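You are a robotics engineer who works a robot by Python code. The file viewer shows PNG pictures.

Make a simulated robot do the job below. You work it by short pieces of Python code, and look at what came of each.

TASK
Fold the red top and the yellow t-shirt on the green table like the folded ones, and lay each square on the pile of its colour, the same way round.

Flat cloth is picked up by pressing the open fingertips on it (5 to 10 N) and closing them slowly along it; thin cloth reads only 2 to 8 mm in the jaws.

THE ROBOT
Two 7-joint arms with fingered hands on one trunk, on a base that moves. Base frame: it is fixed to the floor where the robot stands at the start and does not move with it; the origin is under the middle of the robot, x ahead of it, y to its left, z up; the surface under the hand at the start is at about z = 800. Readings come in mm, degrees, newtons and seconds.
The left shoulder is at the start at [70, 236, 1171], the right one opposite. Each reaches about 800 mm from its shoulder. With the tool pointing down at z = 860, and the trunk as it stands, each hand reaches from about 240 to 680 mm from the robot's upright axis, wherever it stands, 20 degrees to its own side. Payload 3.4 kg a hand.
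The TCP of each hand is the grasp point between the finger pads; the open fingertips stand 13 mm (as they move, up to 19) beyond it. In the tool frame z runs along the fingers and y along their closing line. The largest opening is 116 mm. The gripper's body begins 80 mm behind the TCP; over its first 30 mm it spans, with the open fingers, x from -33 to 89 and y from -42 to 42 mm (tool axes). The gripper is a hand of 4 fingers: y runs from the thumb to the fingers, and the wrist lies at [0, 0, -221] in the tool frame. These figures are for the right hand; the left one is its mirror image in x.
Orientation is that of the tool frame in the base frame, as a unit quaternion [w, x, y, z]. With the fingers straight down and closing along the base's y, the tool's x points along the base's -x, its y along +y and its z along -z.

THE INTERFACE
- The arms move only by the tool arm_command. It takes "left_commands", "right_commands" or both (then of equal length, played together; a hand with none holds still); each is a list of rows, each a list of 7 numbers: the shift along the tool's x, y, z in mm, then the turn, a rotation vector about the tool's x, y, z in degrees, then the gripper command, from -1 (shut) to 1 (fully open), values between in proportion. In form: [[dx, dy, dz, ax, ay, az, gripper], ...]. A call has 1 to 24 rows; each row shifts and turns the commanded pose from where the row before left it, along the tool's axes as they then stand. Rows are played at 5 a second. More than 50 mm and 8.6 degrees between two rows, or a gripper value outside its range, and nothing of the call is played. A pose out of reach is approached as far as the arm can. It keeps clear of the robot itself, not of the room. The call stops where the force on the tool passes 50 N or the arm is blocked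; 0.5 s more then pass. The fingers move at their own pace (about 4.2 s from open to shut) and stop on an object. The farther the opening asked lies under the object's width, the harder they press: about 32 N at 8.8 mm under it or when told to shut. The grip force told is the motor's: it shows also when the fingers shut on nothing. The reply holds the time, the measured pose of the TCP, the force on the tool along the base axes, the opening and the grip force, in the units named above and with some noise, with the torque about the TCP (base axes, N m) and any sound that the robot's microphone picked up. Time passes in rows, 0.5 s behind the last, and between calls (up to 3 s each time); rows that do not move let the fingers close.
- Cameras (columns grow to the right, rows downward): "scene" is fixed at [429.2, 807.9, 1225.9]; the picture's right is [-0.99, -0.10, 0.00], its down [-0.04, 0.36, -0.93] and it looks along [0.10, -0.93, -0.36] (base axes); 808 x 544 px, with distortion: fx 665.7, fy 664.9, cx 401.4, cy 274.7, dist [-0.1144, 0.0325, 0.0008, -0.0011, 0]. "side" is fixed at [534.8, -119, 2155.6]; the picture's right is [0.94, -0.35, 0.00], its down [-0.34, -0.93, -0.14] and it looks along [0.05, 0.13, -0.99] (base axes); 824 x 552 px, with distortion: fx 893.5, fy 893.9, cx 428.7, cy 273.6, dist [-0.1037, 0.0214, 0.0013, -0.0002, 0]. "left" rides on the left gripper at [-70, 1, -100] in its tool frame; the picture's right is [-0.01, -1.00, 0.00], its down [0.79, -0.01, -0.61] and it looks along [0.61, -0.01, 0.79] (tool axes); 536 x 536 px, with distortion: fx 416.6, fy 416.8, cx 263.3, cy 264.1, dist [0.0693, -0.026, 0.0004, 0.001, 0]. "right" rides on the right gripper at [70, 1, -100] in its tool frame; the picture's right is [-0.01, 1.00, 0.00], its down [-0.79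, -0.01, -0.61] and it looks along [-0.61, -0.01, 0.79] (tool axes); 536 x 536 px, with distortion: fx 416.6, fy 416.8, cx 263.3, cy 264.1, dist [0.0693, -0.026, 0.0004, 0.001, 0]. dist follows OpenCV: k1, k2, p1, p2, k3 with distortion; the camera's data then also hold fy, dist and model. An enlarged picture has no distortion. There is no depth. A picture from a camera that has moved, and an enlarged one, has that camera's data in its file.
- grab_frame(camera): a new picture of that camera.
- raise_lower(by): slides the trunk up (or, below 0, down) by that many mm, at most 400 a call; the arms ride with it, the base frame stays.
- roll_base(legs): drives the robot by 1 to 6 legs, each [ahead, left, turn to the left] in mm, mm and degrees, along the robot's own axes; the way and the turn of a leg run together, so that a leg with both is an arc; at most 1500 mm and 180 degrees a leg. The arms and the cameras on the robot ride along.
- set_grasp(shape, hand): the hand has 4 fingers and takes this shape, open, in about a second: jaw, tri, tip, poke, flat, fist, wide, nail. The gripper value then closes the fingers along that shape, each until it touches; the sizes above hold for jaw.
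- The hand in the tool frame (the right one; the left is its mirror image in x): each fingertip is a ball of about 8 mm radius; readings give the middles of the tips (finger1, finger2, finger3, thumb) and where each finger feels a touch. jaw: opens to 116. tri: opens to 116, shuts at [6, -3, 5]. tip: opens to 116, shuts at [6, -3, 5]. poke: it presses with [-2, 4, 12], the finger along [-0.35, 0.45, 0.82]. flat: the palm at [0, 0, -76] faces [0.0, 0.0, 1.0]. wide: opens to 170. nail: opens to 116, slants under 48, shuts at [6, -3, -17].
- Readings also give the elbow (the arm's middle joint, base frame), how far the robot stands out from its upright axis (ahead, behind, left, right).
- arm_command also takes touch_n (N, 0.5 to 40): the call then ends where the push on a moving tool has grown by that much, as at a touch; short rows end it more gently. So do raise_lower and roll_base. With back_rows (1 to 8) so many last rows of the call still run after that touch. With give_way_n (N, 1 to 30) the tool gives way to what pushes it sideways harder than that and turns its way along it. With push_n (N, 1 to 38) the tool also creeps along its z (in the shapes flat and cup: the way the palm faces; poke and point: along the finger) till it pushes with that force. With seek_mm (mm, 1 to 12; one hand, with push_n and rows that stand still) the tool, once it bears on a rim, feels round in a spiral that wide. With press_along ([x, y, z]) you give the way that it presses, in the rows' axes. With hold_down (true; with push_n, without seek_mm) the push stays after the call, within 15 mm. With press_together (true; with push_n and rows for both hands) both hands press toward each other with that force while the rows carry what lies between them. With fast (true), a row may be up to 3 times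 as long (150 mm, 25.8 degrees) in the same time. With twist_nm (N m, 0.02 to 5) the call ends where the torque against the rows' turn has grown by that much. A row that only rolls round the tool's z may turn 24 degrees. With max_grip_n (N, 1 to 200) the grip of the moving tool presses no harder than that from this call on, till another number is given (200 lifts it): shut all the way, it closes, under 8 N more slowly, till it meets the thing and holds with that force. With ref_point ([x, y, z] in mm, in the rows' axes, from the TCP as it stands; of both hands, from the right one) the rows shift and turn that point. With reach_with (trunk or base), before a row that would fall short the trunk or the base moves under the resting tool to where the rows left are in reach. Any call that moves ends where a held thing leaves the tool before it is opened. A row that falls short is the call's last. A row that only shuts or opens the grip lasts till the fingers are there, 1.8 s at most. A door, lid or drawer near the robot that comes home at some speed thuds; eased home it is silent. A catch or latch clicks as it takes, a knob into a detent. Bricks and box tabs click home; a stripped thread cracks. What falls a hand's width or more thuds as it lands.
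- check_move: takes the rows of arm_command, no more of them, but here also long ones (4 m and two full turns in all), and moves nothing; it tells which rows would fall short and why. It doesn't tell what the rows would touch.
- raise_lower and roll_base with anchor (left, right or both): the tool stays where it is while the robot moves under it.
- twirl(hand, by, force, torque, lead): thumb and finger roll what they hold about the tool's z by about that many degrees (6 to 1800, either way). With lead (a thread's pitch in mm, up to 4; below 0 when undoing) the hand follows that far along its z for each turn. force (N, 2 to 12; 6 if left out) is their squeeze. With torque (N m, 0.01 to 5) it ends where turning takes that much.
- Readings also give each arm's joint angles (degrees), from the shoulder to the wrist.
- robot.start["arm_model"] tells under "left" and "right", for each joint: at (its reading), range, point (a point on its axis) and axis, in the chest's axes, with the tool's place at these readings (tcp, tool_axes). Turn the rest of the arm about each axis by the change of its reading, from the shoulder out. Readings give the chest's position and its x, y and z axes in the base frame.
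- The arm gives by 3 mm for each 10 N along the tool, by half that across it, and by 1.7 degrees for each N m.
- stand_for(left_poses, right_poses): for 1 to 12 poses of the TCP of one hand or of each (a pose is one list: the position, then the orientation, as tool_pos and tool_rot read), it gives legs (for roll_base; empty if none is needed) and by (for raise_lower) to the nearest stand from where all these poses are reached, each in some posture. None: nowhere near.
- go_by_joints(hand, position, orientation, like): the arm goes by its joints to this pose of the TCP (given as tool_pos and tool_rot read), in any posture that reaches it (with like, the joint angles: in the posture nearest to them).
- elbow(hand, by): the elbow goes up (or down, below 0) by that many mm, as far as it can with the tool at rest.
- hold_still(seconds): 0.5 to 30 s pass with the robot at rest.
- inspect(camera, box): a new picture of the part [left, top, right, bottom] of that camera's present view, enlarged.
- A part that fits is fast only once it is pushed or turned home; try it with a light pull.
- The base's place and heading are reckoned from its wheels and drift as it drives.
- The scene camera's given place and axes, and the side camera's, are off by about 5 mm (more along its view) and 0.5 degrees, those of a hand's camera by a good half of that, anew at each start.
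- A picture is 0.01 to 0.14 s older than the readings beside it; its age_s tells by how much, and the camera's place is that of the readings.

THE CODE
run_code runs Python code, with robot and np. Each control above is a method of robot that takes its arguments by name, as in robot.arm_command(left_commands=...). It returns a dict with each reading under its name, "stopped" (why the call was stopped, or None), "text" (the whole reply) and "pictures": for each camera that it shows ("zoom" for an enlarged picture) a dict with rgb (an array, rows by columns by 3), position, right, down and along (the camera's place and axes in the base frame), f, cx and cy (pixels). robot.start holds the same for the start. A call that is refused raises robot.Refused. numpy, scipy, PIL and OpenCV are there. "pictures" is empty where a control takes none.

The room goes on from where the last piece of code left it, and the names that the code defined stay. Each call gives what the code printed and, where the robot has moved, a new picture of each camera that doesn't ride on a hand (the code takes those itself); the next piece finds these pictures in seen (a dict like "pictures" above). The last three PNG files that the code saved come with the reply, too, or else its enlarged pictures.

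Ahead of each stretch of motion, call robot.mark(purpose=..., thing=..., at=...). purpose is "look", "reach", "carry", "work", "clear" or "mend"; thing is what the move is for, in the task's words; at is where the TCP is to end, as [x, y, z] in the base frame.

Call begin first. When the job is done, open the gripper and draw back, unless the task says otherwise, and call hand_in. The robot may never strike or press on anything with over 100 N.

Request:
begin()

```text
The code runs in /workdir/runs/start0.
t: 0.0
left_tool_pos: [453.8, 254.7, 1022.0]
left_tool_rot: [0.0, 0.0, 1.0, 0.0]
left_wrist_force: [0.0, 0.0, 0.0]
left_ft_torque: [0.0, 0.0, 0.0]
left_width: 115.9
left_grasp_force: 0.0
left_shape: jaw
left_fingertips: [[-19.2, 66.1, 5.7], [18.8, 65.7, 5.0], [18.8, -66.5, 4.9], [-19.3, -65.9, 5.0]]
left_joint angles: [99.9, 60.0, -88.8, 107.5, 97.6, -97.8, 138.1]
left_elbow: [229.0, 459.0, 1200.0]
right_tool_pos: [398.8, -101.7, 1110.3]
right_tool_rot: [-0.002, 0.0, 1.0, -0.001]
right_wrist_force: [0.0, 0.0, 0.0]
right_ft_torque: [0.0, 0.0, 0.0]
right_width: 115.9
right_grasp_force: 0.1
right_shape: jaw
right_fingertips: [[18.9, 65.8, 5.4], [-18.6, 66.5, 4.6], [-18.5, -66.1, 5.1], [19.1, -65.7, 4.8]]
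right_joint angles: [119.6, 37.1, -93.5, 107.6, 116.8, -96.6, -18.6]
right_elbow: [276.0, -378.0, 1286.0]
trunk travel left (down, up): [-678.0, 262.0]
robot x, y, heading: [0.7, 0.9, -0.1]
stands out: [550.0, 260.0, 520.0, 440.0]
chest position: [3.1, 0.6, 1171.2]
chest axes: [[1.0, 0.0, -0.0027], [0.0, 1.0, -0.0005], [0.0027, 0.0005, 1.0]]
at 0 s; pictures: scene, side
```

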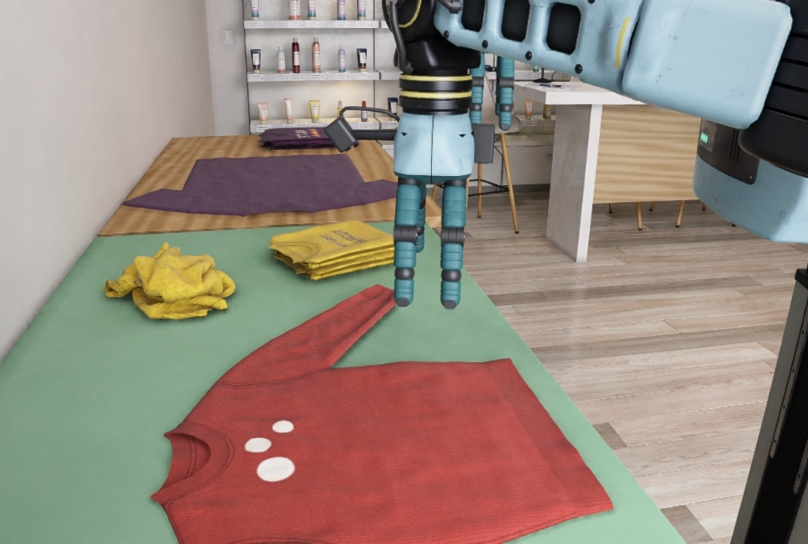

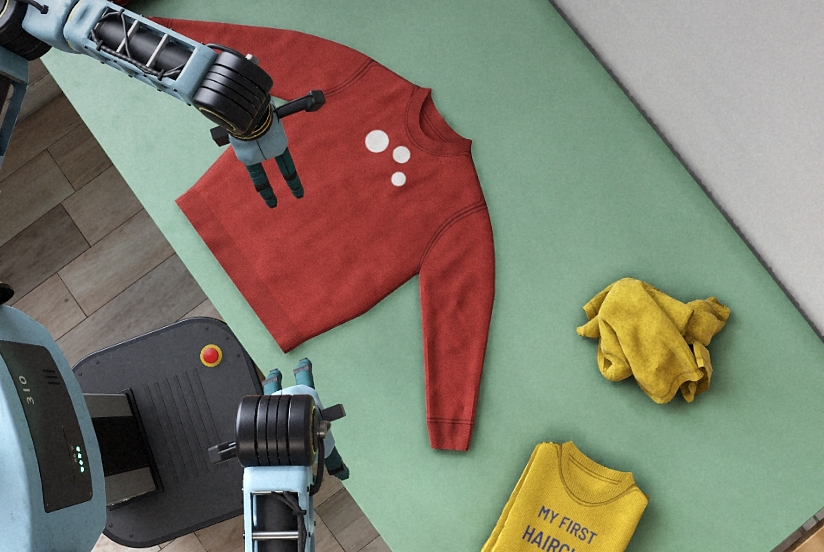

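```python
import cv2, json
from PIL import Image
print(robot.start.keys())
for k,v in robot.start.items():
    if k not in ('pictures','text'): print(k, v)
for c,p in robot.start['pictures'].items():
    print(c,{k:(v if k!='rgb' else v.shape) for k,v in p.items()})
P={}
for c in ['left','right']:
    r=robot.grab_frame(camera=c)
    p=r['pictures'][c]; P[c]=p
    print(c,{k:(v if k!='rgb' else v.shape) for k,v in p.items()})
    Image.fromarray(p['rgb']).save(f'{c}0.png')
```

```text
dict_keys(['stopped', 'text', 't', 'left_tool_pos', 'left_tool_rot', 'left_wrist_force', 'left_ft_torque', 'left_width', 'left_grasp_force', 'left_shape', 'left_fingertips', 'left_joint angles', 'left_elbow', 'right_tool_pos', 'right_tool_rot', 'right_wrist_force', 'right_ft_torque', 'right_width', 'right_grasp_force', 'right_shape', 'right_fingertips', 'right_joint angles', 'right_elbow', 'trunk travel left (down, up)', 'robot x, y, heading', 'stands out', 'chest position', 'chest axes', 'pictures', 'arm_model'])
stopped None
t 0.0
left_tool_pos [453.8, 254.7, 1022.0]
left_tool_rot [0.0, 0.0, 1.0, 0.0]
left_wrist_force [0.0, 0.0, 0.0]
left_ft_torque [0.0, 0.0, 0.0]
left_width 115.9
left_grasp_force 0.0
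left_shape jaw
left_fingertips [[-19.2, 66.1, 5.7], [18.8, 65.7, 5.0], [18.8, -66.5, 4.9], [-19.3, -65.9, 5.0]]
left_joint angles [99.9, 60.0, -88.8, 107.5, 97.6, -97.8, 138.1]
left_elbow [229.0, 459.0, 1200.0]
right_tool_pos [398.8, -101.7, 1110.3]
right_tool_rot [-0.002, 0.0, 1.0, -0.001]
right_wrist_force [0.0, 0.0, 0.0]
right_ft_torque [0.0, 0.0, 0.0]
right_width 115.9
right_grasp_force 0.1
right_shape jaw
right_fingertips [[18.9, 65.8, 5.4], [-18.6, 66.5, 4.6], [-18.5, -66.1, 5.1], [19.1, -65.7, 4.8]]
right_joint angles [119.6, 37.1, -93.5, 107.6, 116.8, -96.6, -18.6]
right_elbow [276.0, -378.0, 1286.0]
trunk travel left (down, up) [-678.0, 262.0]
robot x, y, heading [0.7, 0.9, -0.1]
stands out [550.0, 260.0, 520.0, 440.0]
chest position [3.1, 0.6, 1171.2]
chest axes [[1.0, 0.0, -0.0027], [0.0, 1.0, -0.0005], [0.0027, 0.0005, 1.0]]
arm_model {'left': {'at': [99.89, 60.01, -88.75, 107.54, 97.64, -97.76, 138.07], 'range': [[-66.0, 170.0], [-23.0, 147.0], [-147.0, 147.0], [2.0, 144.0], [-164.0, 164.0], [-115.0, 115.0], [-172.0, 172.0]], 'point': [[66.9, 168.6, 0.4], [66.9, 235.5, 0.4], [107.2, 306.5, 7.6], [225.8, 458.0, 29.3], [310.8, 405.7, 46.6], [447.2, 253.5, 75.0], [447.5, 253.5, 20.0]], 'axis': [[0.0, -1.0, -0.0005], [-0.1744, -0.0005, 0.9847], [-0.4922, -0.8661, -0.0877], [0.1929, -0.0103, -0.9812], [-0.6611, 0.7375, -0.1378], [-0.7443, -0.6679, -0.0038], [-0.0047, -0.0005, 1.0]], 'slides': [False, False, False, False, False, False, False], 'tcp': [448.3, 253.6, -146.4], 'tool_axes': [[-1.0, 0.0005, -0.0047], [0.0005, 1.0, 0.0005], [0.0047, 0.0005, -1.0]]}, 'right': {'at': [119.55, 37.07, -93.54, 107.63, 116.83, -96.56, -18.61], 'range': [[-66.0, 170.0], [-23.0, 147.0], [-147.0, 147.0], [2.0, 144.0], [-164.0, 164.0], [-115.0, 115.0], [-172.0, 172.0]], 'point':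 [[66.9, -169.8, 0.2], [66.9, -236.7, 0.1], [123.7, -286.2, 32.6], [272.3, -378.8, 115.2], [326.8, -296.9, 139.2], [392.3, -102.6, 162.7], [392.4, -102.7, 107.7]], 'axis': [[0.0, -1.0, -0.0005], [0.4956, 0.0005, -0.8686], [0.6931, -0.603, 0.3951], [-0.4623, 0.0488, 0.8854], [0.3173, 0.9415, 0.1138], [0.9475, -0.3197, 0.0026], [0.0023, -0.0012, -1.0]], 'slides': [False, False, False, False, False, False, False], 'tcp': [392.8, -102.9, -58.7], 'tool_axes': [[-1.0, 0.0006, -0.0023], [0.0006, 1.0, -0.0012], [0.0023, -0.0012, -1.0]]}}
scene {'position': array([ 429.2,  807.9, 1225.9]), 'right': array([-0.9946, -0.1038,  0.    ]), 'down': array([-0.0372,  0.3564, -0.9336]), 'along': array([ 0.0969, -0.9285, -0.3584]), 'f': 665.7, 'cx': 401.4, 'cy': 274.7, 'fy': 664.9, 'dist': array([-0.1144,  0.0325,  0.0008, -0.0011,  0.    ]), 'model': 'radial', 'age_s': 0.087, 'rgb': (544, 808, 3)}
right {'position': array([ 329.8, -100.9, 1211. ]), 'right': array([ 0.0102,  1.    , -0.0016]), 'down': array([ 0.7957, -0.0071,  0.6057]), 'along': array([ 0.6056, -0.0074, -0.7958]), 'f': 416.6, 'cx': 263.3, 'cy': 264.1, 'fy': 416.8, 'dist': array([ 0.0693, -0.026 ,  0.0004,  0.001 ,  0.    ]), 'model': 'radial', 'age_s': 0.098, 'rgb': (536, 536, 3)}
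left {'position': array([ 524.5,  254.6, 1121.6]), 'right': array([ 8.1e-03, -1.0e+00, -1.0e-04]), 'down': array([-0.7954, -0.0065,  0.6061]), 'along': array([-0.6061, -0.0049, -0.7954]), 'f': 416.6, 'cx': 263.3, 'cy': 264.1, 'fy': 416.8, 'dist': array([ 0.0693, -0.026 ,  0.0004,  0.001 ,  0.    ]), 'model': 'radial', 'age_s': 0.091, 'rgb': (536, 536, 3)}
side {'position': array([ 534.8, -119. , 2155.6]), 'right': array([ 0.9377, -0.3475,  0.    ]), 'down': array([-0.3442, -0.9288, -0.1369]), 'along': array([ 0.0476,  0.1284, -0.9906]), 'f': 893.5, 'cx': 428.7, 'cy': 273.6, 'fy': 893.9, 'dist': array([-0.1037,  0.0214,  0.0013, -0.0002,  0.    ]), 'model': 'radial', 'age_s': 0.081, 'rgb': (552, 824, 3)}
left {'position': array([ 524.5,  254.6, 1121.6]), 'right': array([ 8.1e-03, -1.0e+00, -1.0e-04]), 'down': array([-0.7954, -0.0065,  0.6061]), 'along': array([-0.6061, -0.0049, -0.7954]), 'f': 416.6, 'cx': 263.3, 'cy': 264.1, 'fy': 416.8, 'dist': array([ 0.0693, -0.026 ,  0.0004,  0.001 ,  0.    ]), 'model': 'radial', 'age_s': 0.091, 'rgb': (536, 536, 3)}
right {'position': array([ 329.8, -100.9, 1211. ]), 'right': array([ 0.0102,  1.    , -0.0016]), 'down': array([ 0.7957, -0.0071,  0.6057]), 'along': array([ 0.6056, -0.0074, -0.7958]), 'f': 416.6, 'cx': 263.3, 'cy': 264.1, 'fy': 416.8, 'dist': array([ 0.0693, -0.026 ,  0.0004,  0.001 ,  0.    ]), 'model': 'radial', 'age_s': 0.098, 'rgb': (536, 536, 3)}
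at 0 s; pictures: left0.png, right0.png
```

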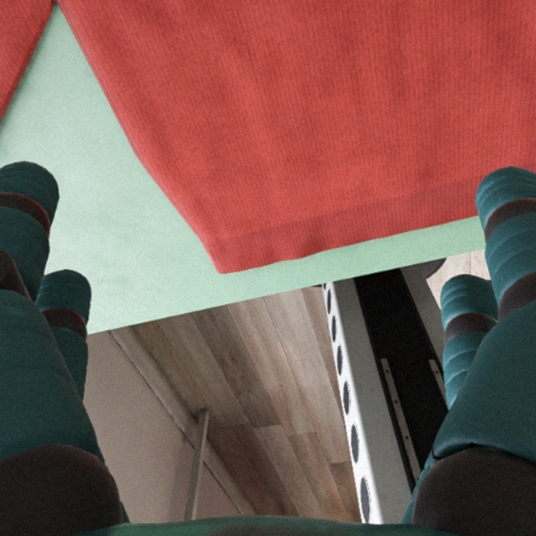

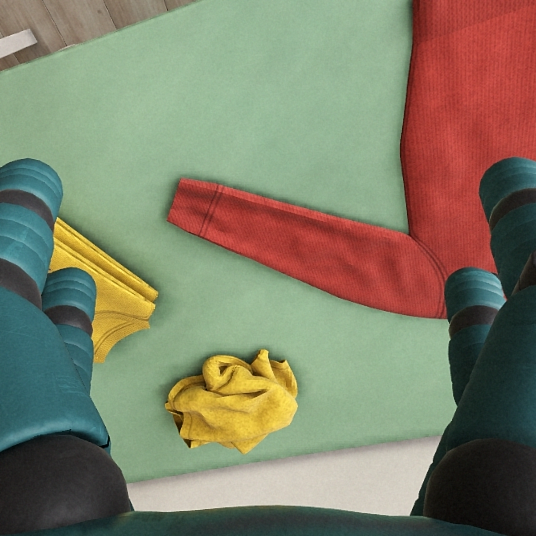

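```python
from scipy.spatial.transform import Rotation as Rot
def proj(p, X):
    X=np.asarray(X,float); d=X-p['position']
    x=d@p['right']; y=d@p['down']; z=d@p['along']
    z=np.where(z<1e-3,np.nan,z)
    a=x/z; b=y/z
    if 'dist' in p and p['dist'] is not None:
        k1,k2,p1,p2,k3=p['dist']; r2=a*a+b*b
        r2c=np.where(r2>1.5,np.nan,r2)
        f=1+k1*r2c+k2*r2c**2+k3*r2c**3
        a,b=a*f+2*p1*a*b+p2*(r2+2*a*a), b*f+p1*(r2+2*b*b)+2*p2*a*b
    return np.stack([p['f']*a+p['cx'], p.get('fy',p['f'])*b+p['cy']],-1)
def ray(p,uv):
    uv=np.asarray(uv,float).reshape(-1,1,2)
    K=np.array([[p['f'],0,p['cx']],[0,p.get('fy',p['f']),p['cy']],[0,0,1]])
    D=np.array(p['dist']) if p.get('dist') is not None else np.zeros(5)
    n=cv2.undistortPointsIter(uv,K,D,None,None,(3,50,1e-9)).reshape(-1,2)
    d=n[:,:1]*p['right']+n[:,1:]*p['down']+p['along']
    return d/np.linalg.norm(d,axis=1,keepdims=True)
def bp(p,uv,z=800):
    d=ray(p,uv); t=(z-p['position'][2])/d[:,2]
    r=p['position']+d*t[:,None]
    return r if len(r)>1 else r[0]
def tri(obs):
    A=np.zeros((3,3)); b=np.zeros(3)
    for p,uv in obs:
        d=ray(p,uv)[0]; M=np.eye(3)-np.outer(d,d); A+=M; b+=M@p['position']
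    X=np.linalg.solve(A,b)
    res=[np.linalg.norm(np.cross(X-p['position'],ray(p,uv)[0])) for p,uv in obs]
    return X,res
def ortho(p,xr=(100,1200),yr=(-800,1000),z=800,s=0.6,grid=100,name=None):
    # picture: up=+x, left=+y
    H=int((xr[1]-xr[0])*s); W=int((yr[1]-yr[0])*s)
    xs=xr[1]-(np.arange(H)+.5)/s; ys=yr[1]-(np.arange(W)+.5)/s
    X=np.stack(np.broadcast_arrays(xs[:,None],ys[None,:],z),-1).astype(float)
    uv=np.nan_to_num(proj(p,X),nan=-1e4).astype(np.float32)
    im=cv2.remap(np.ascontiguousarray(p['rgb']),uv[...,0],uv[...,1],cv2.INTER_CUBIC)
    if grid:
        ov=im.copy()
        for x in range(int(np.ceil(xr[0]/grid))*grid,int(xr[1])+1,grid):
            v=int((xr[1]-x)*s); cv2.line(ov,(0,v),(W,v),(255,255,255),1)
        for y in range(int(np.ceil(yr[0]/grid))*grid,int(yr[1])+1,grid):
            u=int((yr[1]-y)*s); cv2.line(ov,(u,0),(u,H),(255,255,255),1)
        im=cv2.addWeighted(im,.7,ov,.3,0)
        for x in range(int(np.ceil(xr[0]/grid))*grid,int(xr[1])+1,grid):
            v=int((xr[1]-x)*s); cv2.putText(im,str(x),(2,v-2),0,.4,(0,255,255),1)
        for y in range(int(np.ceil(yr[0]/grid))*grid,int(yr[1])+1,grid):
            u=int((yr[1]-y)*s); cv2.putText(im,str(y),(u+2,H-4),0,.4,(0,255,255),1)
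    if name: Image.fromarray(im).save(name)
    return im
S0=robot.start['pictures']
ortho(S0['side'],name='o_side.png'); ortho(S0['scene'],name='o_scene.png'); ortho(S0['right'],name='o_right.png')
```

```text
at 0 s; pictures: o_side.png, o_scene.png, o_right.png
```

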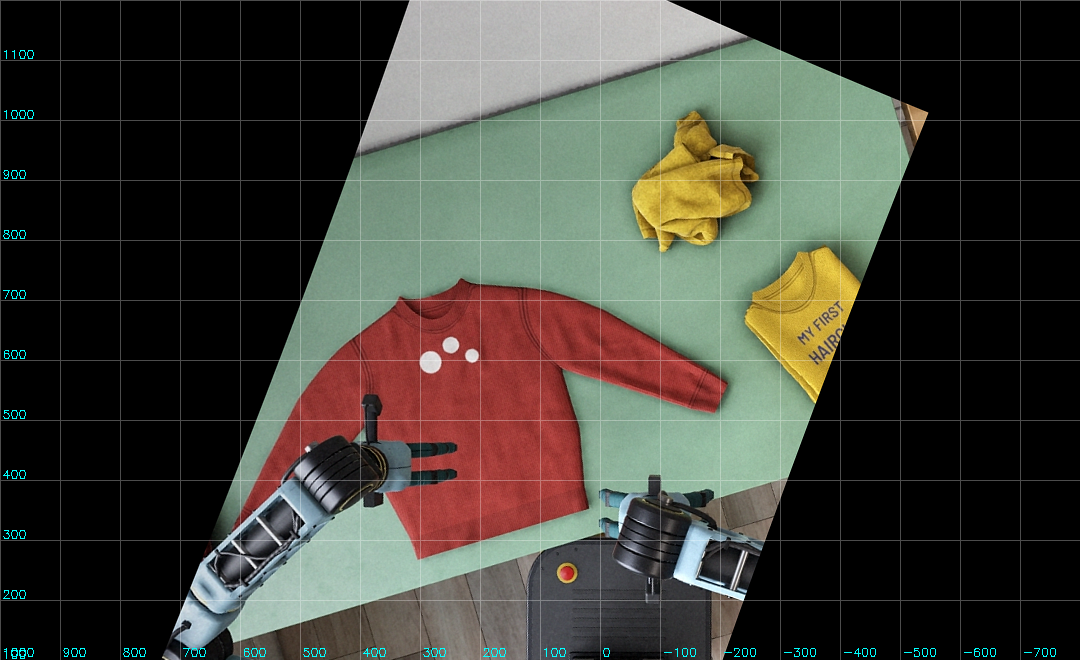

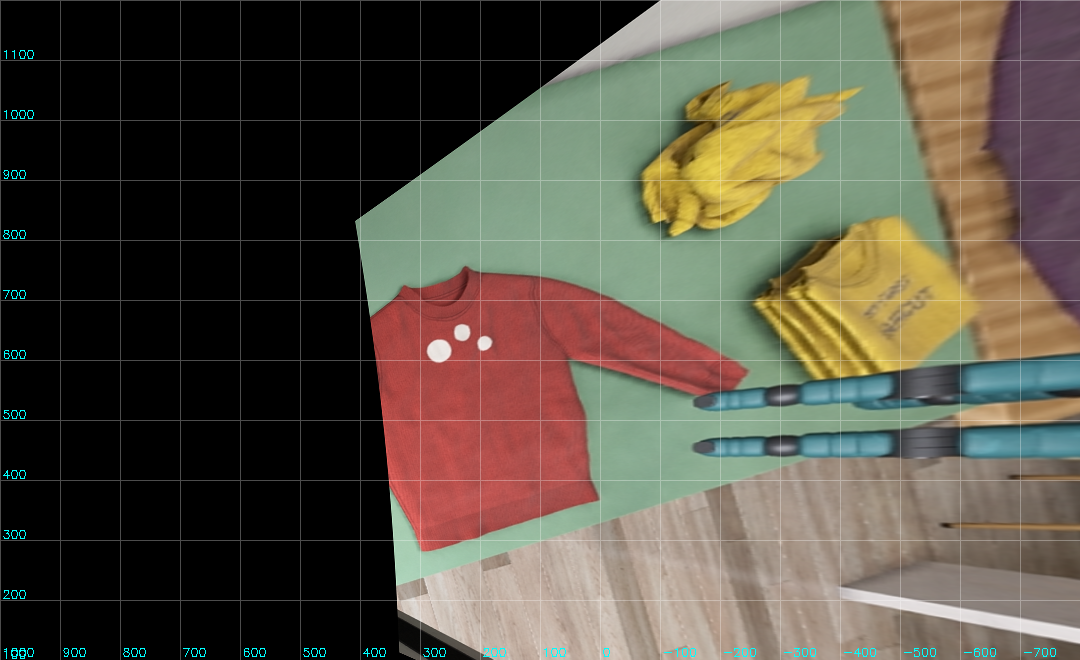

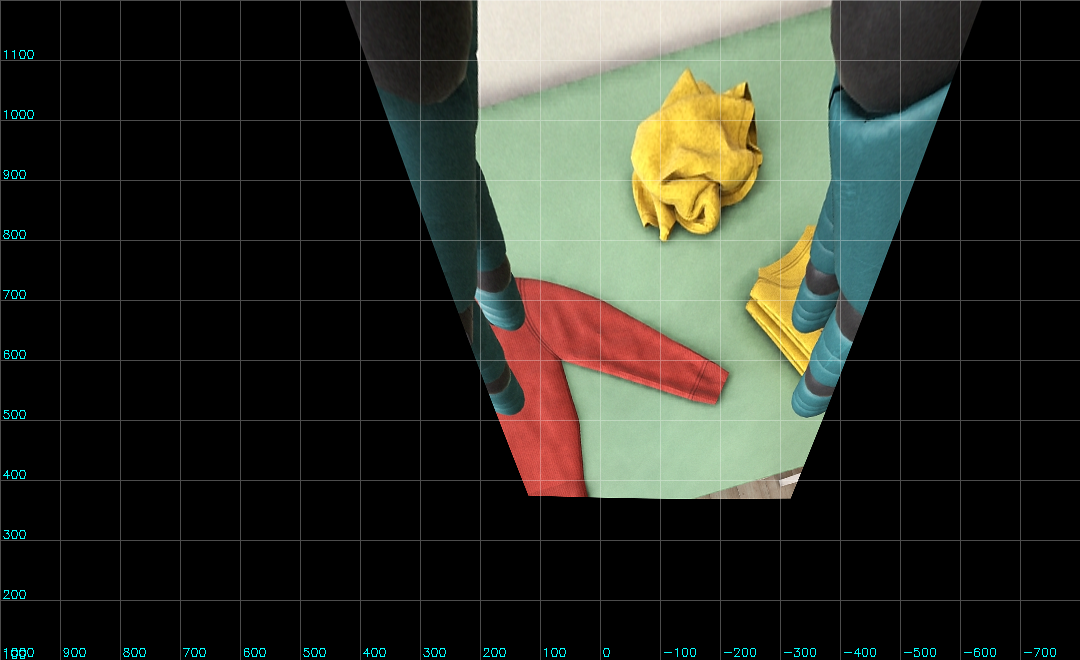

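```python
Z={}
for n,c,b in [('ypile_scene','scene',[250,200,420,300]),('ypile_side','side',[460,420,680,552]),('corner','side',[40,0,240,130])]:
    r=robot.inspect(camera=c,box=b); Z[n]=r['pictures']['zoom']; Image.fromarray(Z[n]['rgb']).save(n+'.png'); print(Z[n]['rgb'].shape)
```

```text
(545, 808, 3)
(549, 824, 3)
(549, 824, 3)
at 0 s; pictures: ypile_scene.png, ypile_side.png, corner.png
```

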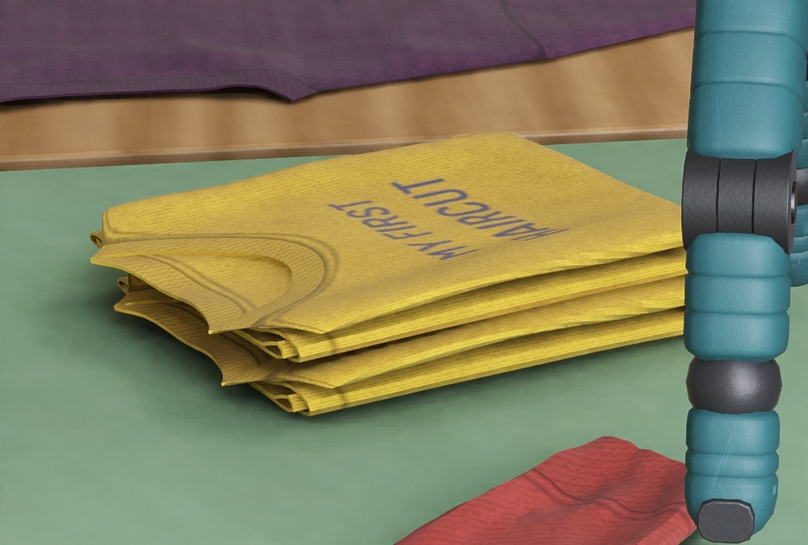

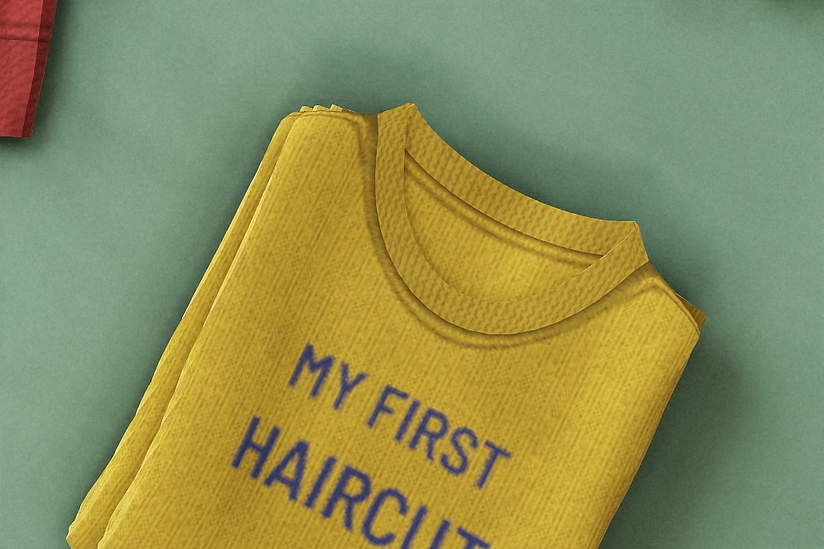

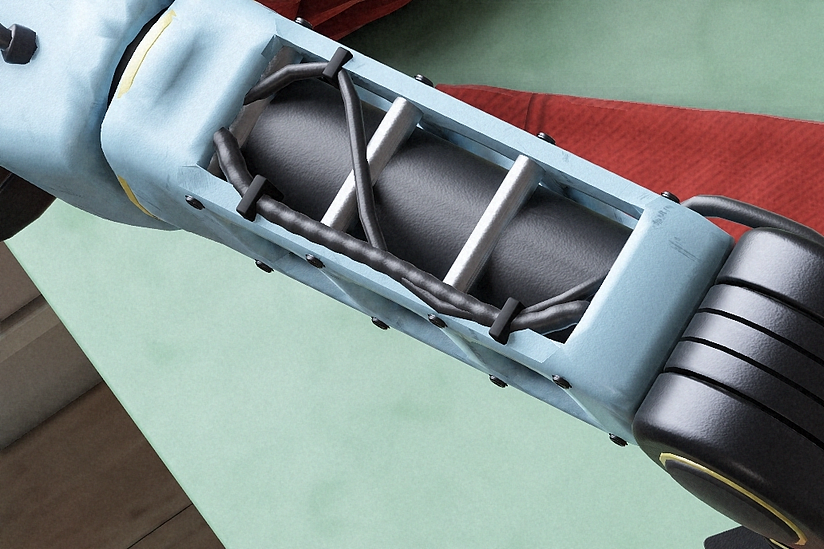

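```python
for n,c,b in [('heap_side','side',[560,265,750,415]),('heap_scene','scene',[90,225,250,335]),('red_side','side',[160,20,520,460])]:
    r=robot.inspect(camera=c,box=b); Z[n]=r['pictures']['zoom']; Image.fromarray(Z[n]['rgb']).save(n+'.png'); print({k:(v if k!='rgb' else v.shape) for k,v in Z[n].items()})
```

```text
{'position': array([ 534.8, -119. , 2155.6]), 'right': array([ 0.9377, -0.3475,  0.    ]), 'down': array([-0.3442, -0.9288, -0.1369]), 'along': array([ 0.0476,  0.1284, -0.9906]), 'f': 3224.2, 'cx': -414.6, 'cy': 31.8, 'age_s': 0.081, 'rgb': (549, 824, 3)}
{'position': array([ 429.2,  807.9, 1225.9]), 'right': array([-0.9946, -0.1038,  0.    ]), 'down': array([-0.0372,  0.3564, -0.9336]), 'along': array([ 0.0969, -0.9285, -0.3584]), 'f': 3215.4, 'cx': 1541.8, 'cy': 246.8, 'age_s': 0.087, 'rgb': (545, 808, 3)}
{'position': array([ 534.8, -119. , 2155.6]), 'right': array([ 0.9377, -0.3475,  0.    ]), 'down': array([-0.3442, -0.9288, -0.1369]), 'along': array([ 0.0476,  0.1284, -0.9906]), 'f': 1098.1, 'cx': 523.4, 'cy': 317.4, 'age_s': 0.081, 'rgb': (549, 824, 3)}
at 0 s; pictures: heap_side.png, heap_scene.png, red_side.png
```

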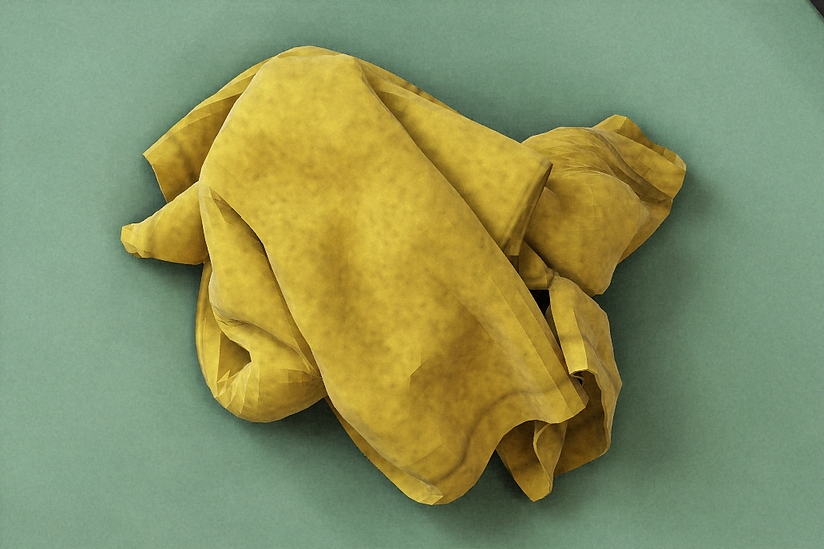

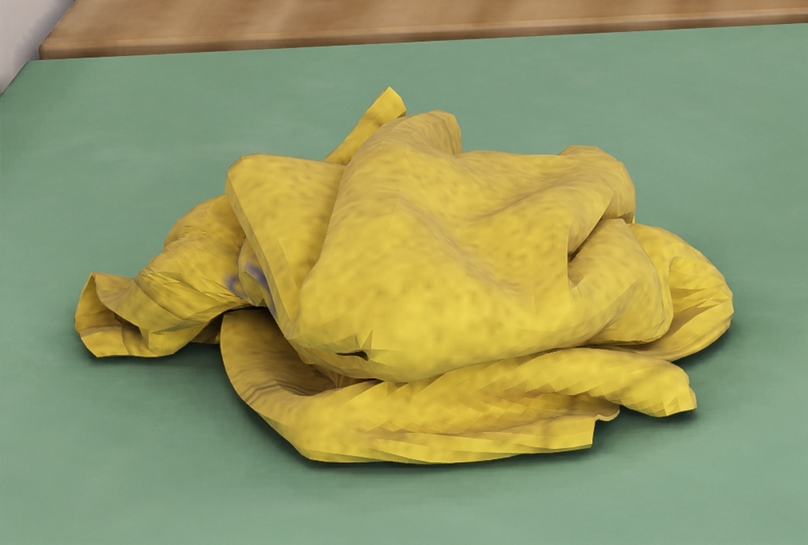

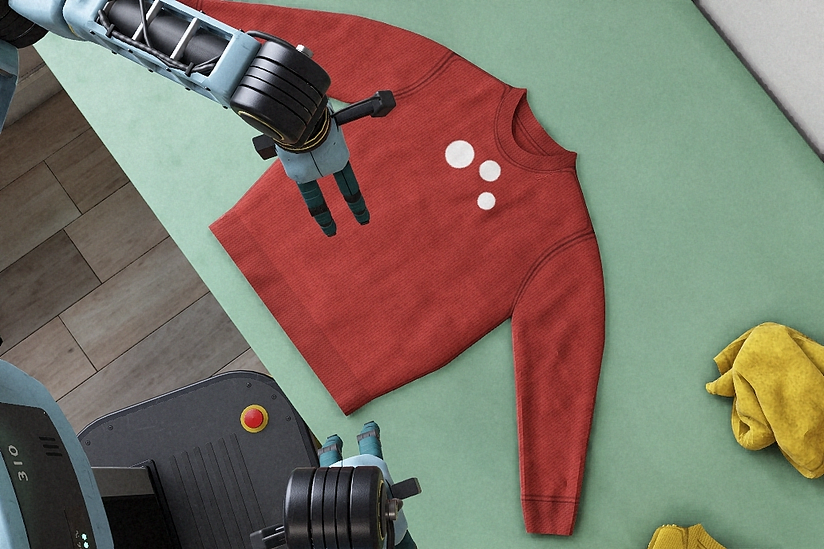

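```python
def zoom(cam,uv,half=30):
    b=[int(uv[0]-half),int(uv[1]-half),int(uv[0]+half),int(uv[1]+half)]
    W,H={'side':(824,552),'scene':(808,544)}.get(cam,(536,536))
    b=[max(0,b[0]),max(0,b[1]),min(W,b[2]),min(H,b[3])]
    return robot.inspect(camera=cam,box=b)['pictures']['zoom']
def crop_at(p,uv,cam,half=20,size=240):
    z=zoom(cam,uv,45)
    d=ray(p,uv)[0]; c=proj(z,z['position']+d*1000)
    sc=(size/(2*half))*p['f']/z['f']
    q=dict(z); q['f']=z['f']*sc; q['cx']=(z['cx']-c[0])*sc+size/2; q['cy']=(z['cy']-c[1])*sc+size/2
    M=np.array([[sc,0,size/2-c[0]*sc],[0,sc,size/2-c[1]*sc]])
    q['rgb']=cv2.warpAffine(np.ascontiguousarray(z['rgb']),M,(size,size),flags=cv2.INTER_AREA)
    return q
feats=[('cuffA','side',(431,449)),('cuffB','side',(468,451)),('hemR','side',(285,353)),('hemL','side',(176,201)),('pitR','side',(418,273)),
('cuffA','right',(181,178)),('cuffB','right',(167,221)),('pitR','right',(410,236)),('hemL','left',(220,273)),('pitL','left',(54,10)),
('cuffB','scene',(378,285)),('hemR','scene',(510,359)),('hemL','scene',(612,509)),('pitR','scene',(333,367)),('tipL','scene',(403,299)),
('tipL2','scene',(450,300)),('tipL','side',(300,192)),('tipL2','side',(272,203)),('tipR','side',(303,366)),('tipR2','side',(273,375))]
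CR=[crop_at(S0[c],uv,c) for n,c,uv in feats]
def montage(ims,cols,labels=None,name='m.png',tick=True):
    h,w=ims[0].shape[:2]; rows=(len(ims)+cols-1)//cols
    M=np.zeros((rows*h,cols*w,3),np.uint8)
    for i,im in enumerate(ims):
        im=im.copy()
        if tick:
            cv2.drawMarker(im,(w//2,h//2),(0,255,255),cv2.MARKER_CROSS,10,1)
        if labels: cv2.putText(im,labels[i],(3,14),0,.45,(255,255,255),1)
        M[(i//cols)*h:(i//cols+1)*h,(i%cols)*w:(i%cols+1)*w]=im
    Image.fromarray(M).save(name)
montage([c['rgb'] for c in CR],5,[f'{i} {f[0]} {f[1]}' for i,f in enumerate(feats)])
```

```text
at 0 s; pictures: m.png
```

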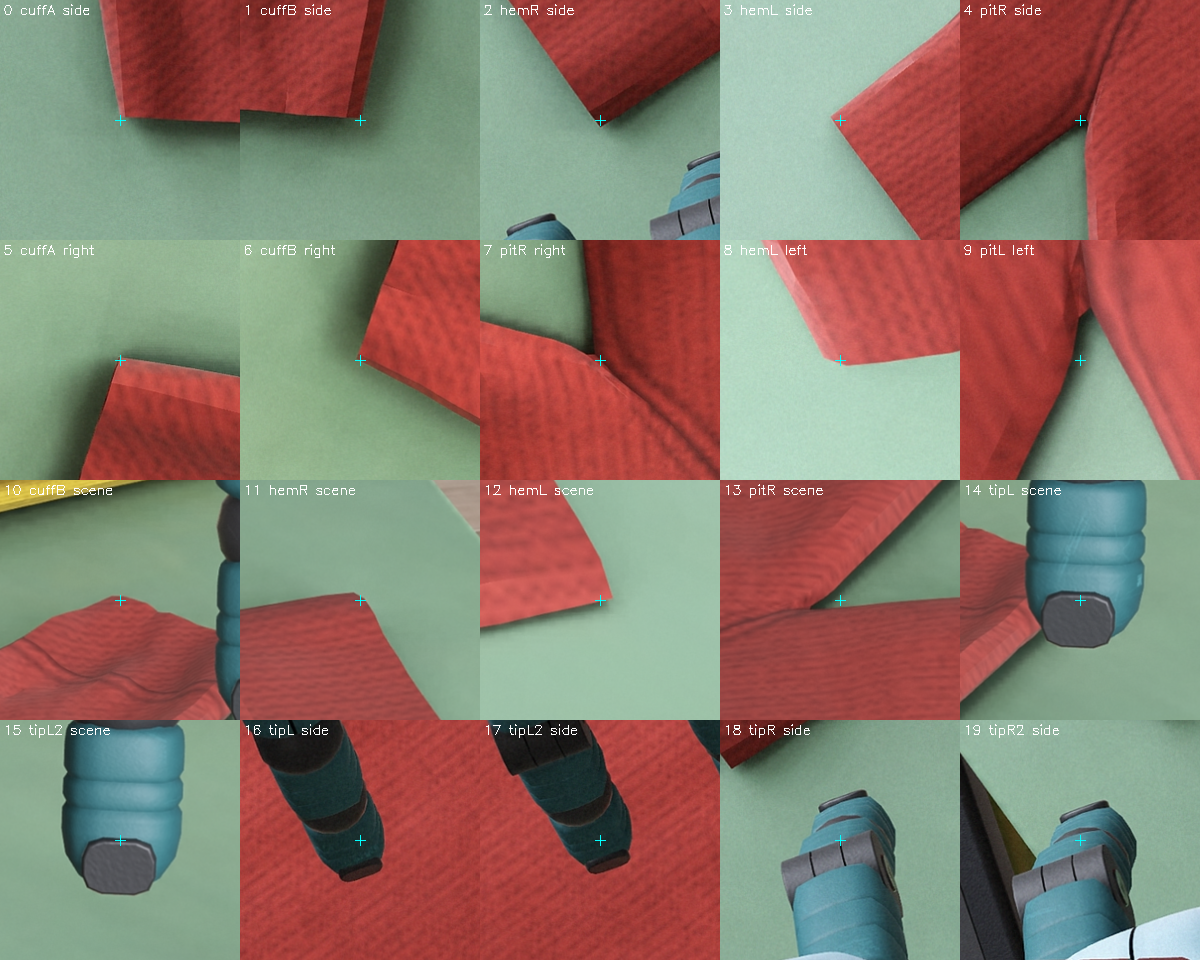

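```python
from scipy.optimize import least_squares
def cell(i,x,y): return (x-(i%5)*240, y-(i//5)*240)
pts={0:(125,117),1:(362,116),2:(600,127),3:(832,117),4:(1088,116),5:(120,358),6:(361,359),7:(594,355),8:(846,365),11:(362,594),12:(612,598),13:(812,607),
14:(1078,619),15:(120,866),16:(361,871),17:(608,862),18:(843,799),19:(1084,810)}
OBS=[]
for i,(x,y) in pts.items():
    d=ray(CR[i],cell(i,x,y))[0]; OBS.append((feats[i][0],feats[i][1],d))
# dots
def dots(p,cam,box):
    z=robot.inspect(camera=cam,box=box)['pictures']['zoom']; im=z['rgb'].astype(int)
    m=((im.min(2)>150)&(np.ptp(im,axis=2)<40)).astype(np.uint8)
    n,l,st,ce=cv2.connectedComponentsWithStats(m); o=np.argsort(-st[1:,4])[:3]+1
    return [ray(z,ce[k])[0] for k in o]
for c,b in [('side',[355,120,425,195]),('scene',[235,410,305,490])]:
    for k,d in enumerate(dots(S0[c],c,b)): OBS.append((f'dot{k}',c,d))
names=sorted(set(o[0] for o in OBS)); cams=['side','scene','left','right']
L=np.array(robot.start['left_tool_pos']); R=np.array(robot.start['right_tool_pos'])
nail={'tipL':L+[19,73,-7],'tipL2':L+[-19,73,-7],'tipR':R+[19,73,-7],'tipR2':R+[-19,73,-7]}
def init(n):
    if n in nail: return nail[n]
    o=[q for q in OBS if q[0]==n][0]; p=S0[o[1]]['position']; return p+o[2]*(800-p[2])/o[2][2]
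x0=np.r_[np.zeros(24),np.concatenate([init(n) for n in names]),800,np.zeros(3)]
def res(x):
    r=[]
    for i,c in enumerate(cams):
        s=1 if i<2 else .55
        r+=list(x[6*i:6*i+3]/(5*s))+list(x[6*i+3:6*i+6]/(0.4*s))
    Pn={n:x[24+3*k:27+3*k] for k,n in enumerate(names)}
    for n,c,d in OBS:
        i=cams.index(c); dd=Rot.from_rotvec(np.radians(x[6*i+3:6*i+6])).apply(d)
        r+=list(np.cross(Pn[n]-S0[c]['position']-x[6*i:6*i+3],dd)/(2.5 if n.startswith('pit') else 1.0))
    for n in names:
        if n in nail: r+=list((Pn[n]-nail[n]-x[-3:])/1.0)
        else: r.append((Pn[n][2]-x[-4])/2)
    r+=list(x[-3:]/[.5,2,2])
    return np.array(r)
sol=least_squares(res,x0); x=sol.x
print(np.round(x[:24].reshape(4,6),2), x[-4:], sol.cost)
for k,n in enumerate(names): print(n,np.round(x[24+3*k:27+3*k],1))
CORR={c:(x[6*i:6*i+3].copy(),x[6*i+3:6*i+6].copy()) for i,c in enumerate(cams)}
```

```text
[[ 25.35 -94.33 109.32   4.85  -0.32   2.53]
 [-33.56  85.56  32.21   0.9   -0.39   1.86]
 [ -2.77  43.59   9.73   1.66   0.39  -1.28]
 [  8.71  15.9    8.75   0.67  -0.64   0.81]] [ 8.06481147e+02 -1.14276656e-01 -3.00616978e+01 -3.24199644e+01] 3951.7597840352473
cuffA [ 544.3 -169.2  804.4]
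cuffB [ 599.1 -190.9  804.5]
dot0 [610.6 354.3 812.1]
dot1 [643.2 317.1 812.6]
dot2 [625.9 277.3 811.5]
hemL [255.3 360.2 805. ]
hemR [359.5  52.3 799.2]
pitR [614.7 105.8 802.6]
tipL [475.  272.1 974.9]
tipL2 [431.6 271.  974.6]
tipR [ 418.9  -36.  1074.6]
tipR2 [ 378.7  -36.8 1074.7]
at 0 s; pictures: 030_zoom.png, 031_zoom.png
```

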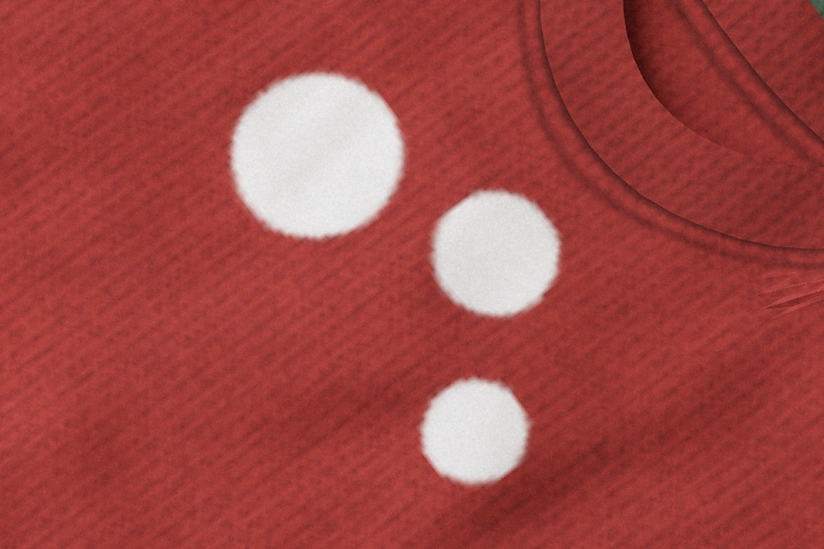

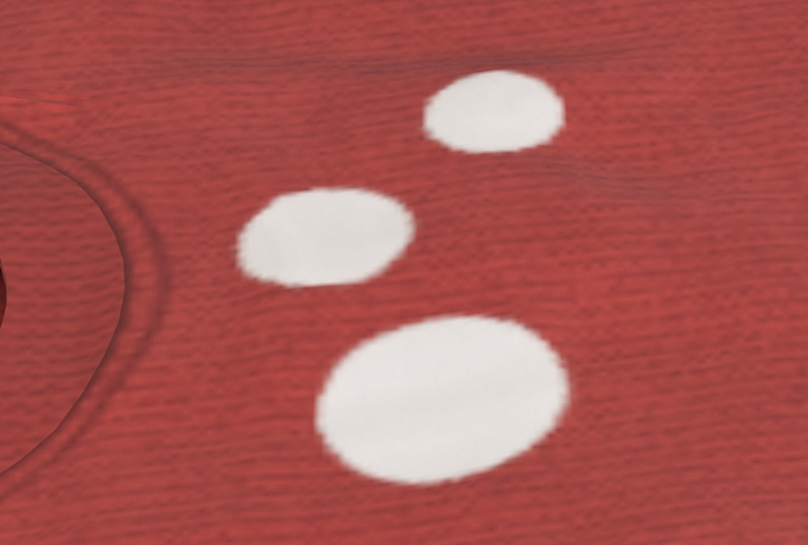

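```python
OBS=[((n+'m') if (n.startswith('tipL') and c=='side') else n,c,d) for n,c,d in OBS]
nail['tipLm']=L+[19,-73,-7]; nail['tipL2m']=L+[-19,-73,-7]
names=sorted(set(o[0] for o in OBS))
def res(x):
    r=[]
    for i,c in enumerate(cams):
        s=1 if i<2 else .55
        r+=list(x[6*i:6*i+3]/(5*s))+list(x[6*i+3:6*i+6]/(0.4*s))
    Pn={n:x[24+3*k:27+3*k] for k,n in enumerate(names)}
    for n,c,d in OBS:
        i=cams.index(c); dd=Rot.from_rotvec(np.radians(x[6*i+3:6*i+6])).apply(d)
        r+=list(np.cross(Pn[n]-S0[c]['position']-x[6*i:6*i+3],dd)/(2.5 if n.startswith('pit') else 1.0))
    for n in names:
        if n in nail: r+=list((Pn[n]-nail[n]-x[-3:]*[1,-1 if n.endswith('m') else 1,1])/1.0)
        else: r.append((Pn[n][2]-x[-4])/3)
    r+=list(x[-3:]/[.5,2,2])
    return np.array(r)
x0=np.r_[np.zeros(24),np.concatenate([init(n) for n in names]),800,np.zeros(3)]
sol=least_squares(res,x0); x=sol.x
print(np.round(x[:24].reshape(4,6),2), x[-4:], sol.cost)
for k,n in enumerate(names): print(n,np.round(x[24+3*k:27+3*k],1))
CORR={c:(x[6*i:6*i+3].copy(),x[6*i+3:6*i+6].copy()) for i,c in enumerate(cams)}
```

```text
[[ 0.78 -0.44  0.61 -0.02 -0.27  0.13]
 [-4.59 -3.09 -3.14 -0.1   0.51  0.1 ]
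 [ 1.9   4.06 -1.    0.14 -0.1  -0.12]
 [-2.22 -1.84 -0.19 -0.08  0.11 -0.04]] [8.07142662e+02 4.83952249e-02 7.25989757e-01 1.03323426e+00] 7.678858486096344
cuffA [ 519.9 -192.8  806.2]
cuffB [ 570.3 -214.3  808.5]
dot0 [602.5 279.  806.8]
dot1 [631.1 244.9 808.8]
dot2 [613.6 209.6 809.5]
hemL [274.9 299.4 805. ]
hemR [360.1  14.7 807.5]
pitR [594.3  61.9 804.8]
tipL [ 472.6  328.3 1016.2]
tipL2 [ 435.1  328.3 1016.2]
tipL2m [ 435.1  180.9 1016. ]
tipLm [ 472.7  180.8 1016. ]
tipR [ 417.7  -27.9 1104.4]
tipR2 [ 380.1  -27.9 1104.3]
at 0 s; pictures: none, as the robot has not moved
```

```python
def fix(p,cam):
    q=dict(p)
    if cam in ('side','scene'):
        t,r=CORR[cam]; Rm=Rot.from_rotvec(np.radians(r))
        q['position']=p['position']+t
        for k in ('right','down','along'): q[k]=Rm.apply(p[k])
    return q
side=fix(S0['side'],'side')
# front edge by colour
im=side['rgb'].astype(int); g=((im[...,1]-im[...,0])>18)
E=[]
for v in list(range(70,330,6))+list(range(490,550,4)):
    u=np.argmax(np.convolve(g[v],np.ones(4),'same')>=4)-2
    E.append(bp(side,(u-.5,v),800)[:2])
E=np.array(E); 
for it in range(3):
    k=np.polyfit(E[:,1],E[:,0],1); e=E[:,0]-np.polyval(k,E[:,1]); E=E[np.abs(e)<max(2,1.5*e.std())]
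print(k,np.degrees(np.arctan(-k[0])),len(E))
TH=np.arctan(-k[0]); A=np.array([np.cos(TH),np.sin(TH),0]); Lf=np.array([-np.sin(TH),np.cos(TH),0])
def T2B(a,l,z=800): return a*A+l*Lf+np.array([0,0,z])
def B2T(X): X=np.asarray(X); return np.stack([X@A,X@Lf,X[...,2]],-1)
print('edge a',k[1]*np.cos(TH))
def tortho(ps,ar=(200,1100),lr=(-850,750),z=800,s=0.75,grid=100,name=None,marks=()):
    if isinstance(ps,dict): ps=[ps]
    H=int((ar[1]-ar[0])*s); W=int((lr[1]-lr[0])*s)
    a=ar[1]-(np.arange(H)+.5)/s; l=lr[1]-(np.arange(W)+.5)/s
    X=a[:,None,None]*A+l[None,:,None]*Lf+np.array([0,0,z])
    im=np.zeros((H,W,3),np.uint8)
    for p in ps:
        uv=np.nan_to_num(proj(p,X),nan=-1e4).astype(np.float32); h,w=p['rgb'].shape[:2]
        t=cv2.remap(np.ascontiguousarray(p['rgb']),uv[...,0],uv[...,1],cv2.INTER_CUBIC)
        m=(uv[...,0]>1)&(uv[...,0]<w-2)&(uv[...,1]>1)&(uv[...,1]<h-2); im[m]=t[m]
    if grid:
        ov=im.copy()
        ga=range(int(np.ceil(ar[0]/grid))*grid,int(ar[1])+1,grid); gl=range(int(np.ceil(lr[0]/grid))*grid,int(lr[1])+1,grid)
        for x in ga: v=int((ar[1]-x)*s); cv2.line(ov,(0,v),(W,v),(255,255,255),1)
        for y in gl: u=int((lr[1]-y)*s); cv2.line(ov,(u,0),(u,H),(255,255,255),1)
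        im=cv2.addWeighted(im,.75,ov,.25,0)
        for x in ga: cv2.putText(im,str(x),(2,int((ar[1]-x)*s)-2),0,.4,(0,255,255),1)
        for y in gl: cv2.putText(im,str(y),(int((lr[1]-y)*s)+2,H-4),0,.4,(0,255,255),1)
    for m in marks: cv2.drawMarker(im,(int((lr[1]-m[1])*s),int((ar[1]-m[0])*s)),(0,0,255),cv2.MARKER_CROSS,12,2)
    if name: Image.fromarray(im).save(name)
    return im
def grab(cam): return fix(robot.grab_frame(camera=cam)['pictures'][cam],cam)
def insp(cam,box): return fix(robot.inspect(camera=cam,box=[int(b) for b in box])['pictures']['zoom'],cam)
def side_hi(n=2):
    ps=[grab('side')]
    for i in range(n):
        for j in range(n):
            ps.append(insp('side',[max(0,i*824/n-8),max(0,j*552/n-8),min(824,(i+1)*824/n+8),min(552,(j+1)*552/n+8)]))
    return ps
SH0=side_hi()
tortho(SH0,z=803,name='t_side.png');
tortho(SH0,ar=(280,820),lr=(-420,560),z=805,s=1.3,grid=50,name='t_red.png');
tortho([S0['left'],S0['right']],z=803,name='t_h.png');
```

```text
[  0.58938855 -77.02629354] -30.514610609735858 39
edge a -66.35812943326235
at 0 s; pictures: t_side.png, t_red.png, t_h.png
```

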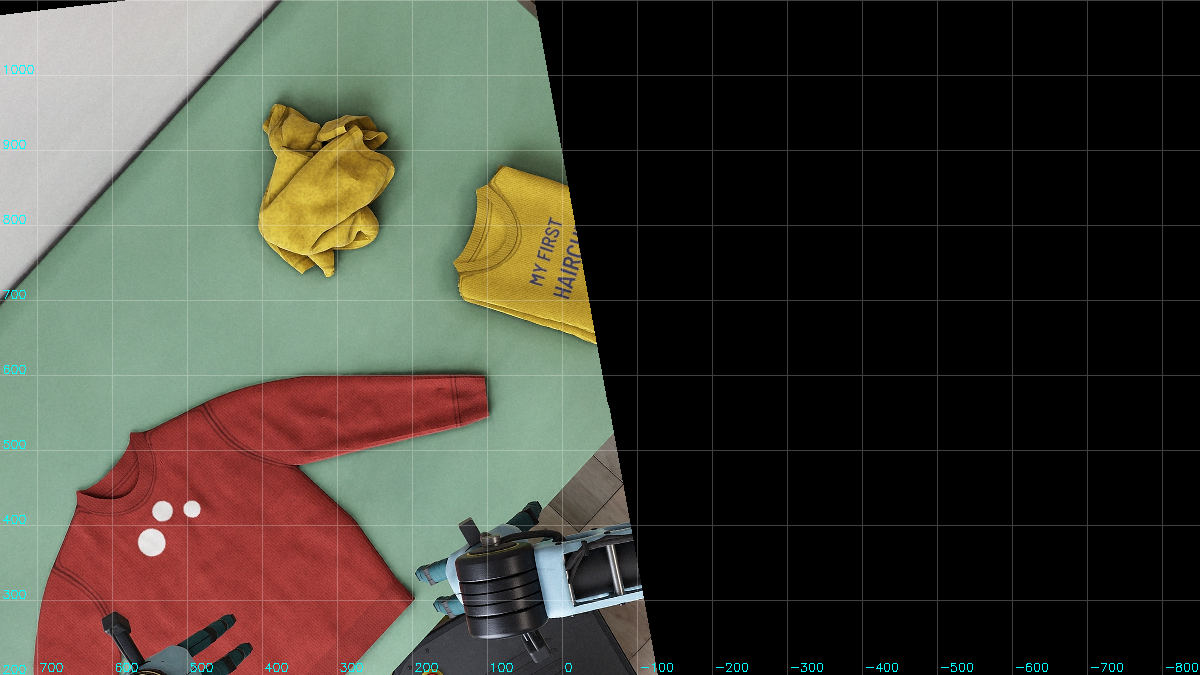

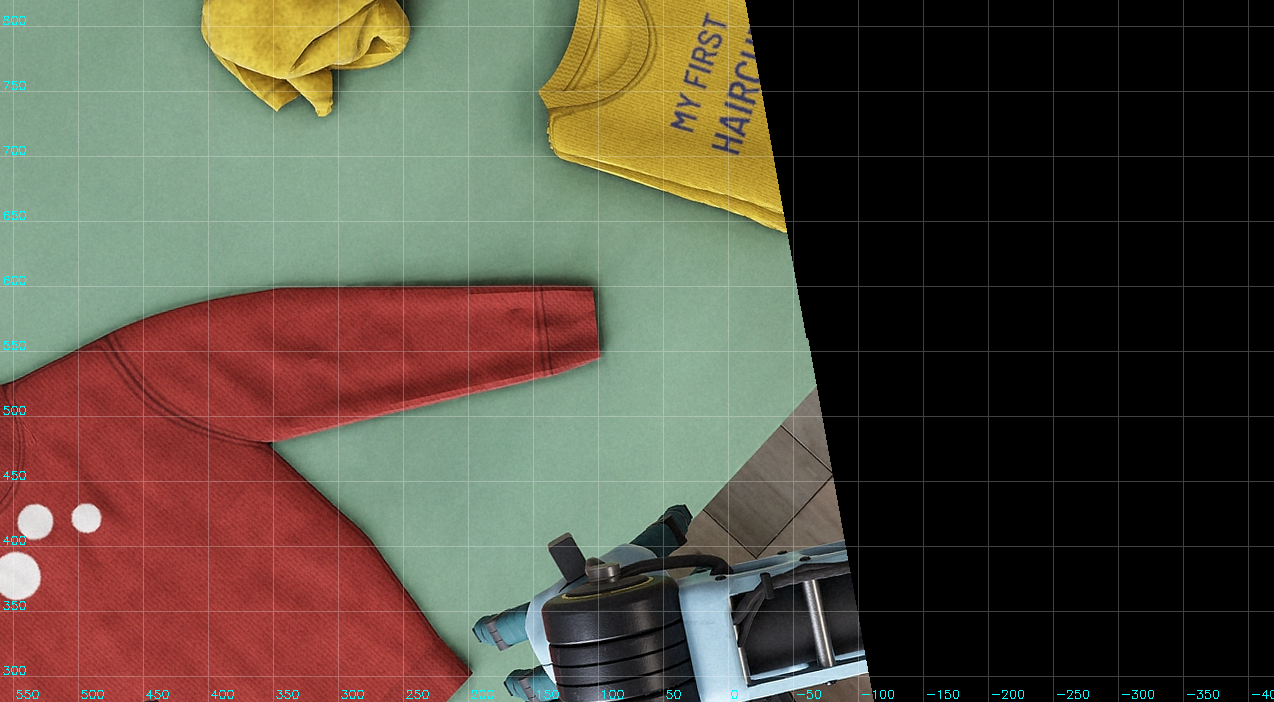

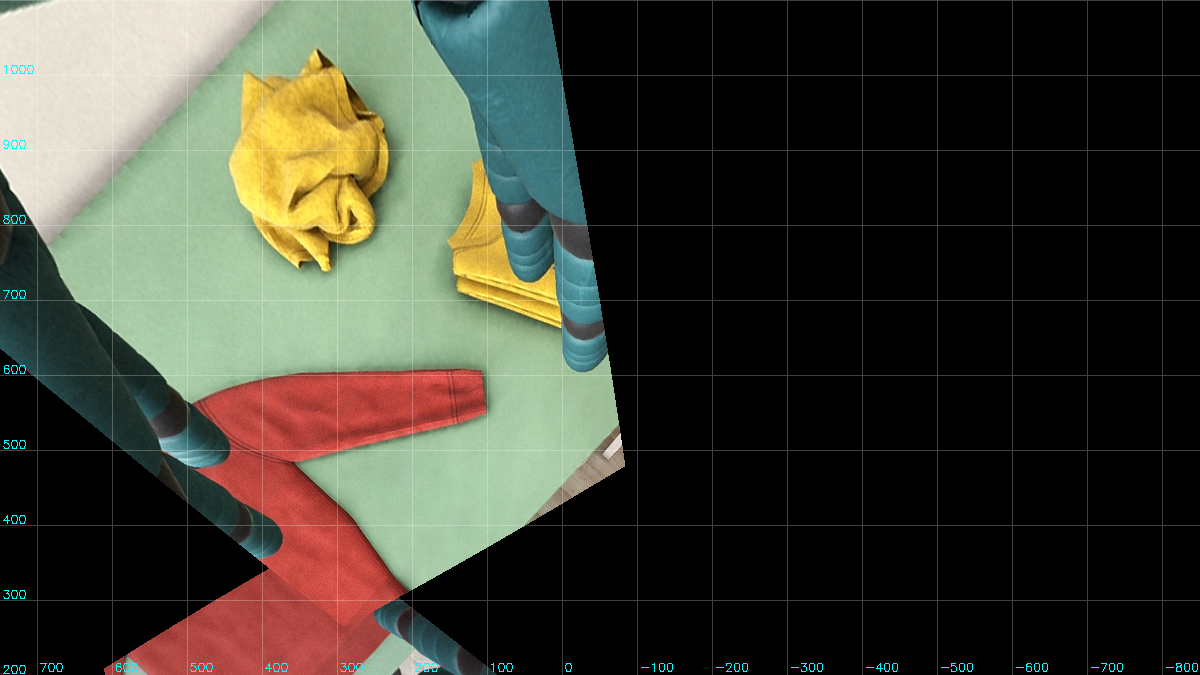

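```python
g=((im[...,1]-im[...,0])>15)&((im[...,1]-im[...,2])>10)
E=[]
for v in list(range(70,330,6))+list(range(490,550,4)):
    u=np.argmax(np.convolve(g[v],np.ones(6),'full')>=6)-5
    E.append(bp(side,(u-.5,v),800)[:2])
E=np.array(E); E=E[np.abs(E[:,0]-(313-0.296*E[:,1]))<25]
for it in range(3):
    k=np.polyfit(E[:,1],E[:,0],1); e=E[:,0]-np.polyval(k,E[:,1]); E=E[np.abs(e)<max(2,1.5*e.std())]
print(k,np.degrees(np.arctan(-k[0])),len(E))
TH=np.arctan(-k[0]); A=np.array([np.cos(TH),np.sin(TH),0]); Lf=np.array([-np.sin(TH),np.cos(TH),0])
print('edge a',k[1]*np.cos(TH))
tortho(SH0,z=803,name='t_side.png');
tortho(SH0,ar=(280,820),lr=(-420,560),z=805,s=1.3,grid=50,name='t_red.png');
tortho([fix(S0['scene'],'scene')],z=803,name='t_h.png');
```

```text
[-3.00362082e-01  3.17669021e+02] 16.7182751342881 51
edge a 304.24140211553095
at 0 s; pictures: t_side.png, t_red.png, t_h.png
```

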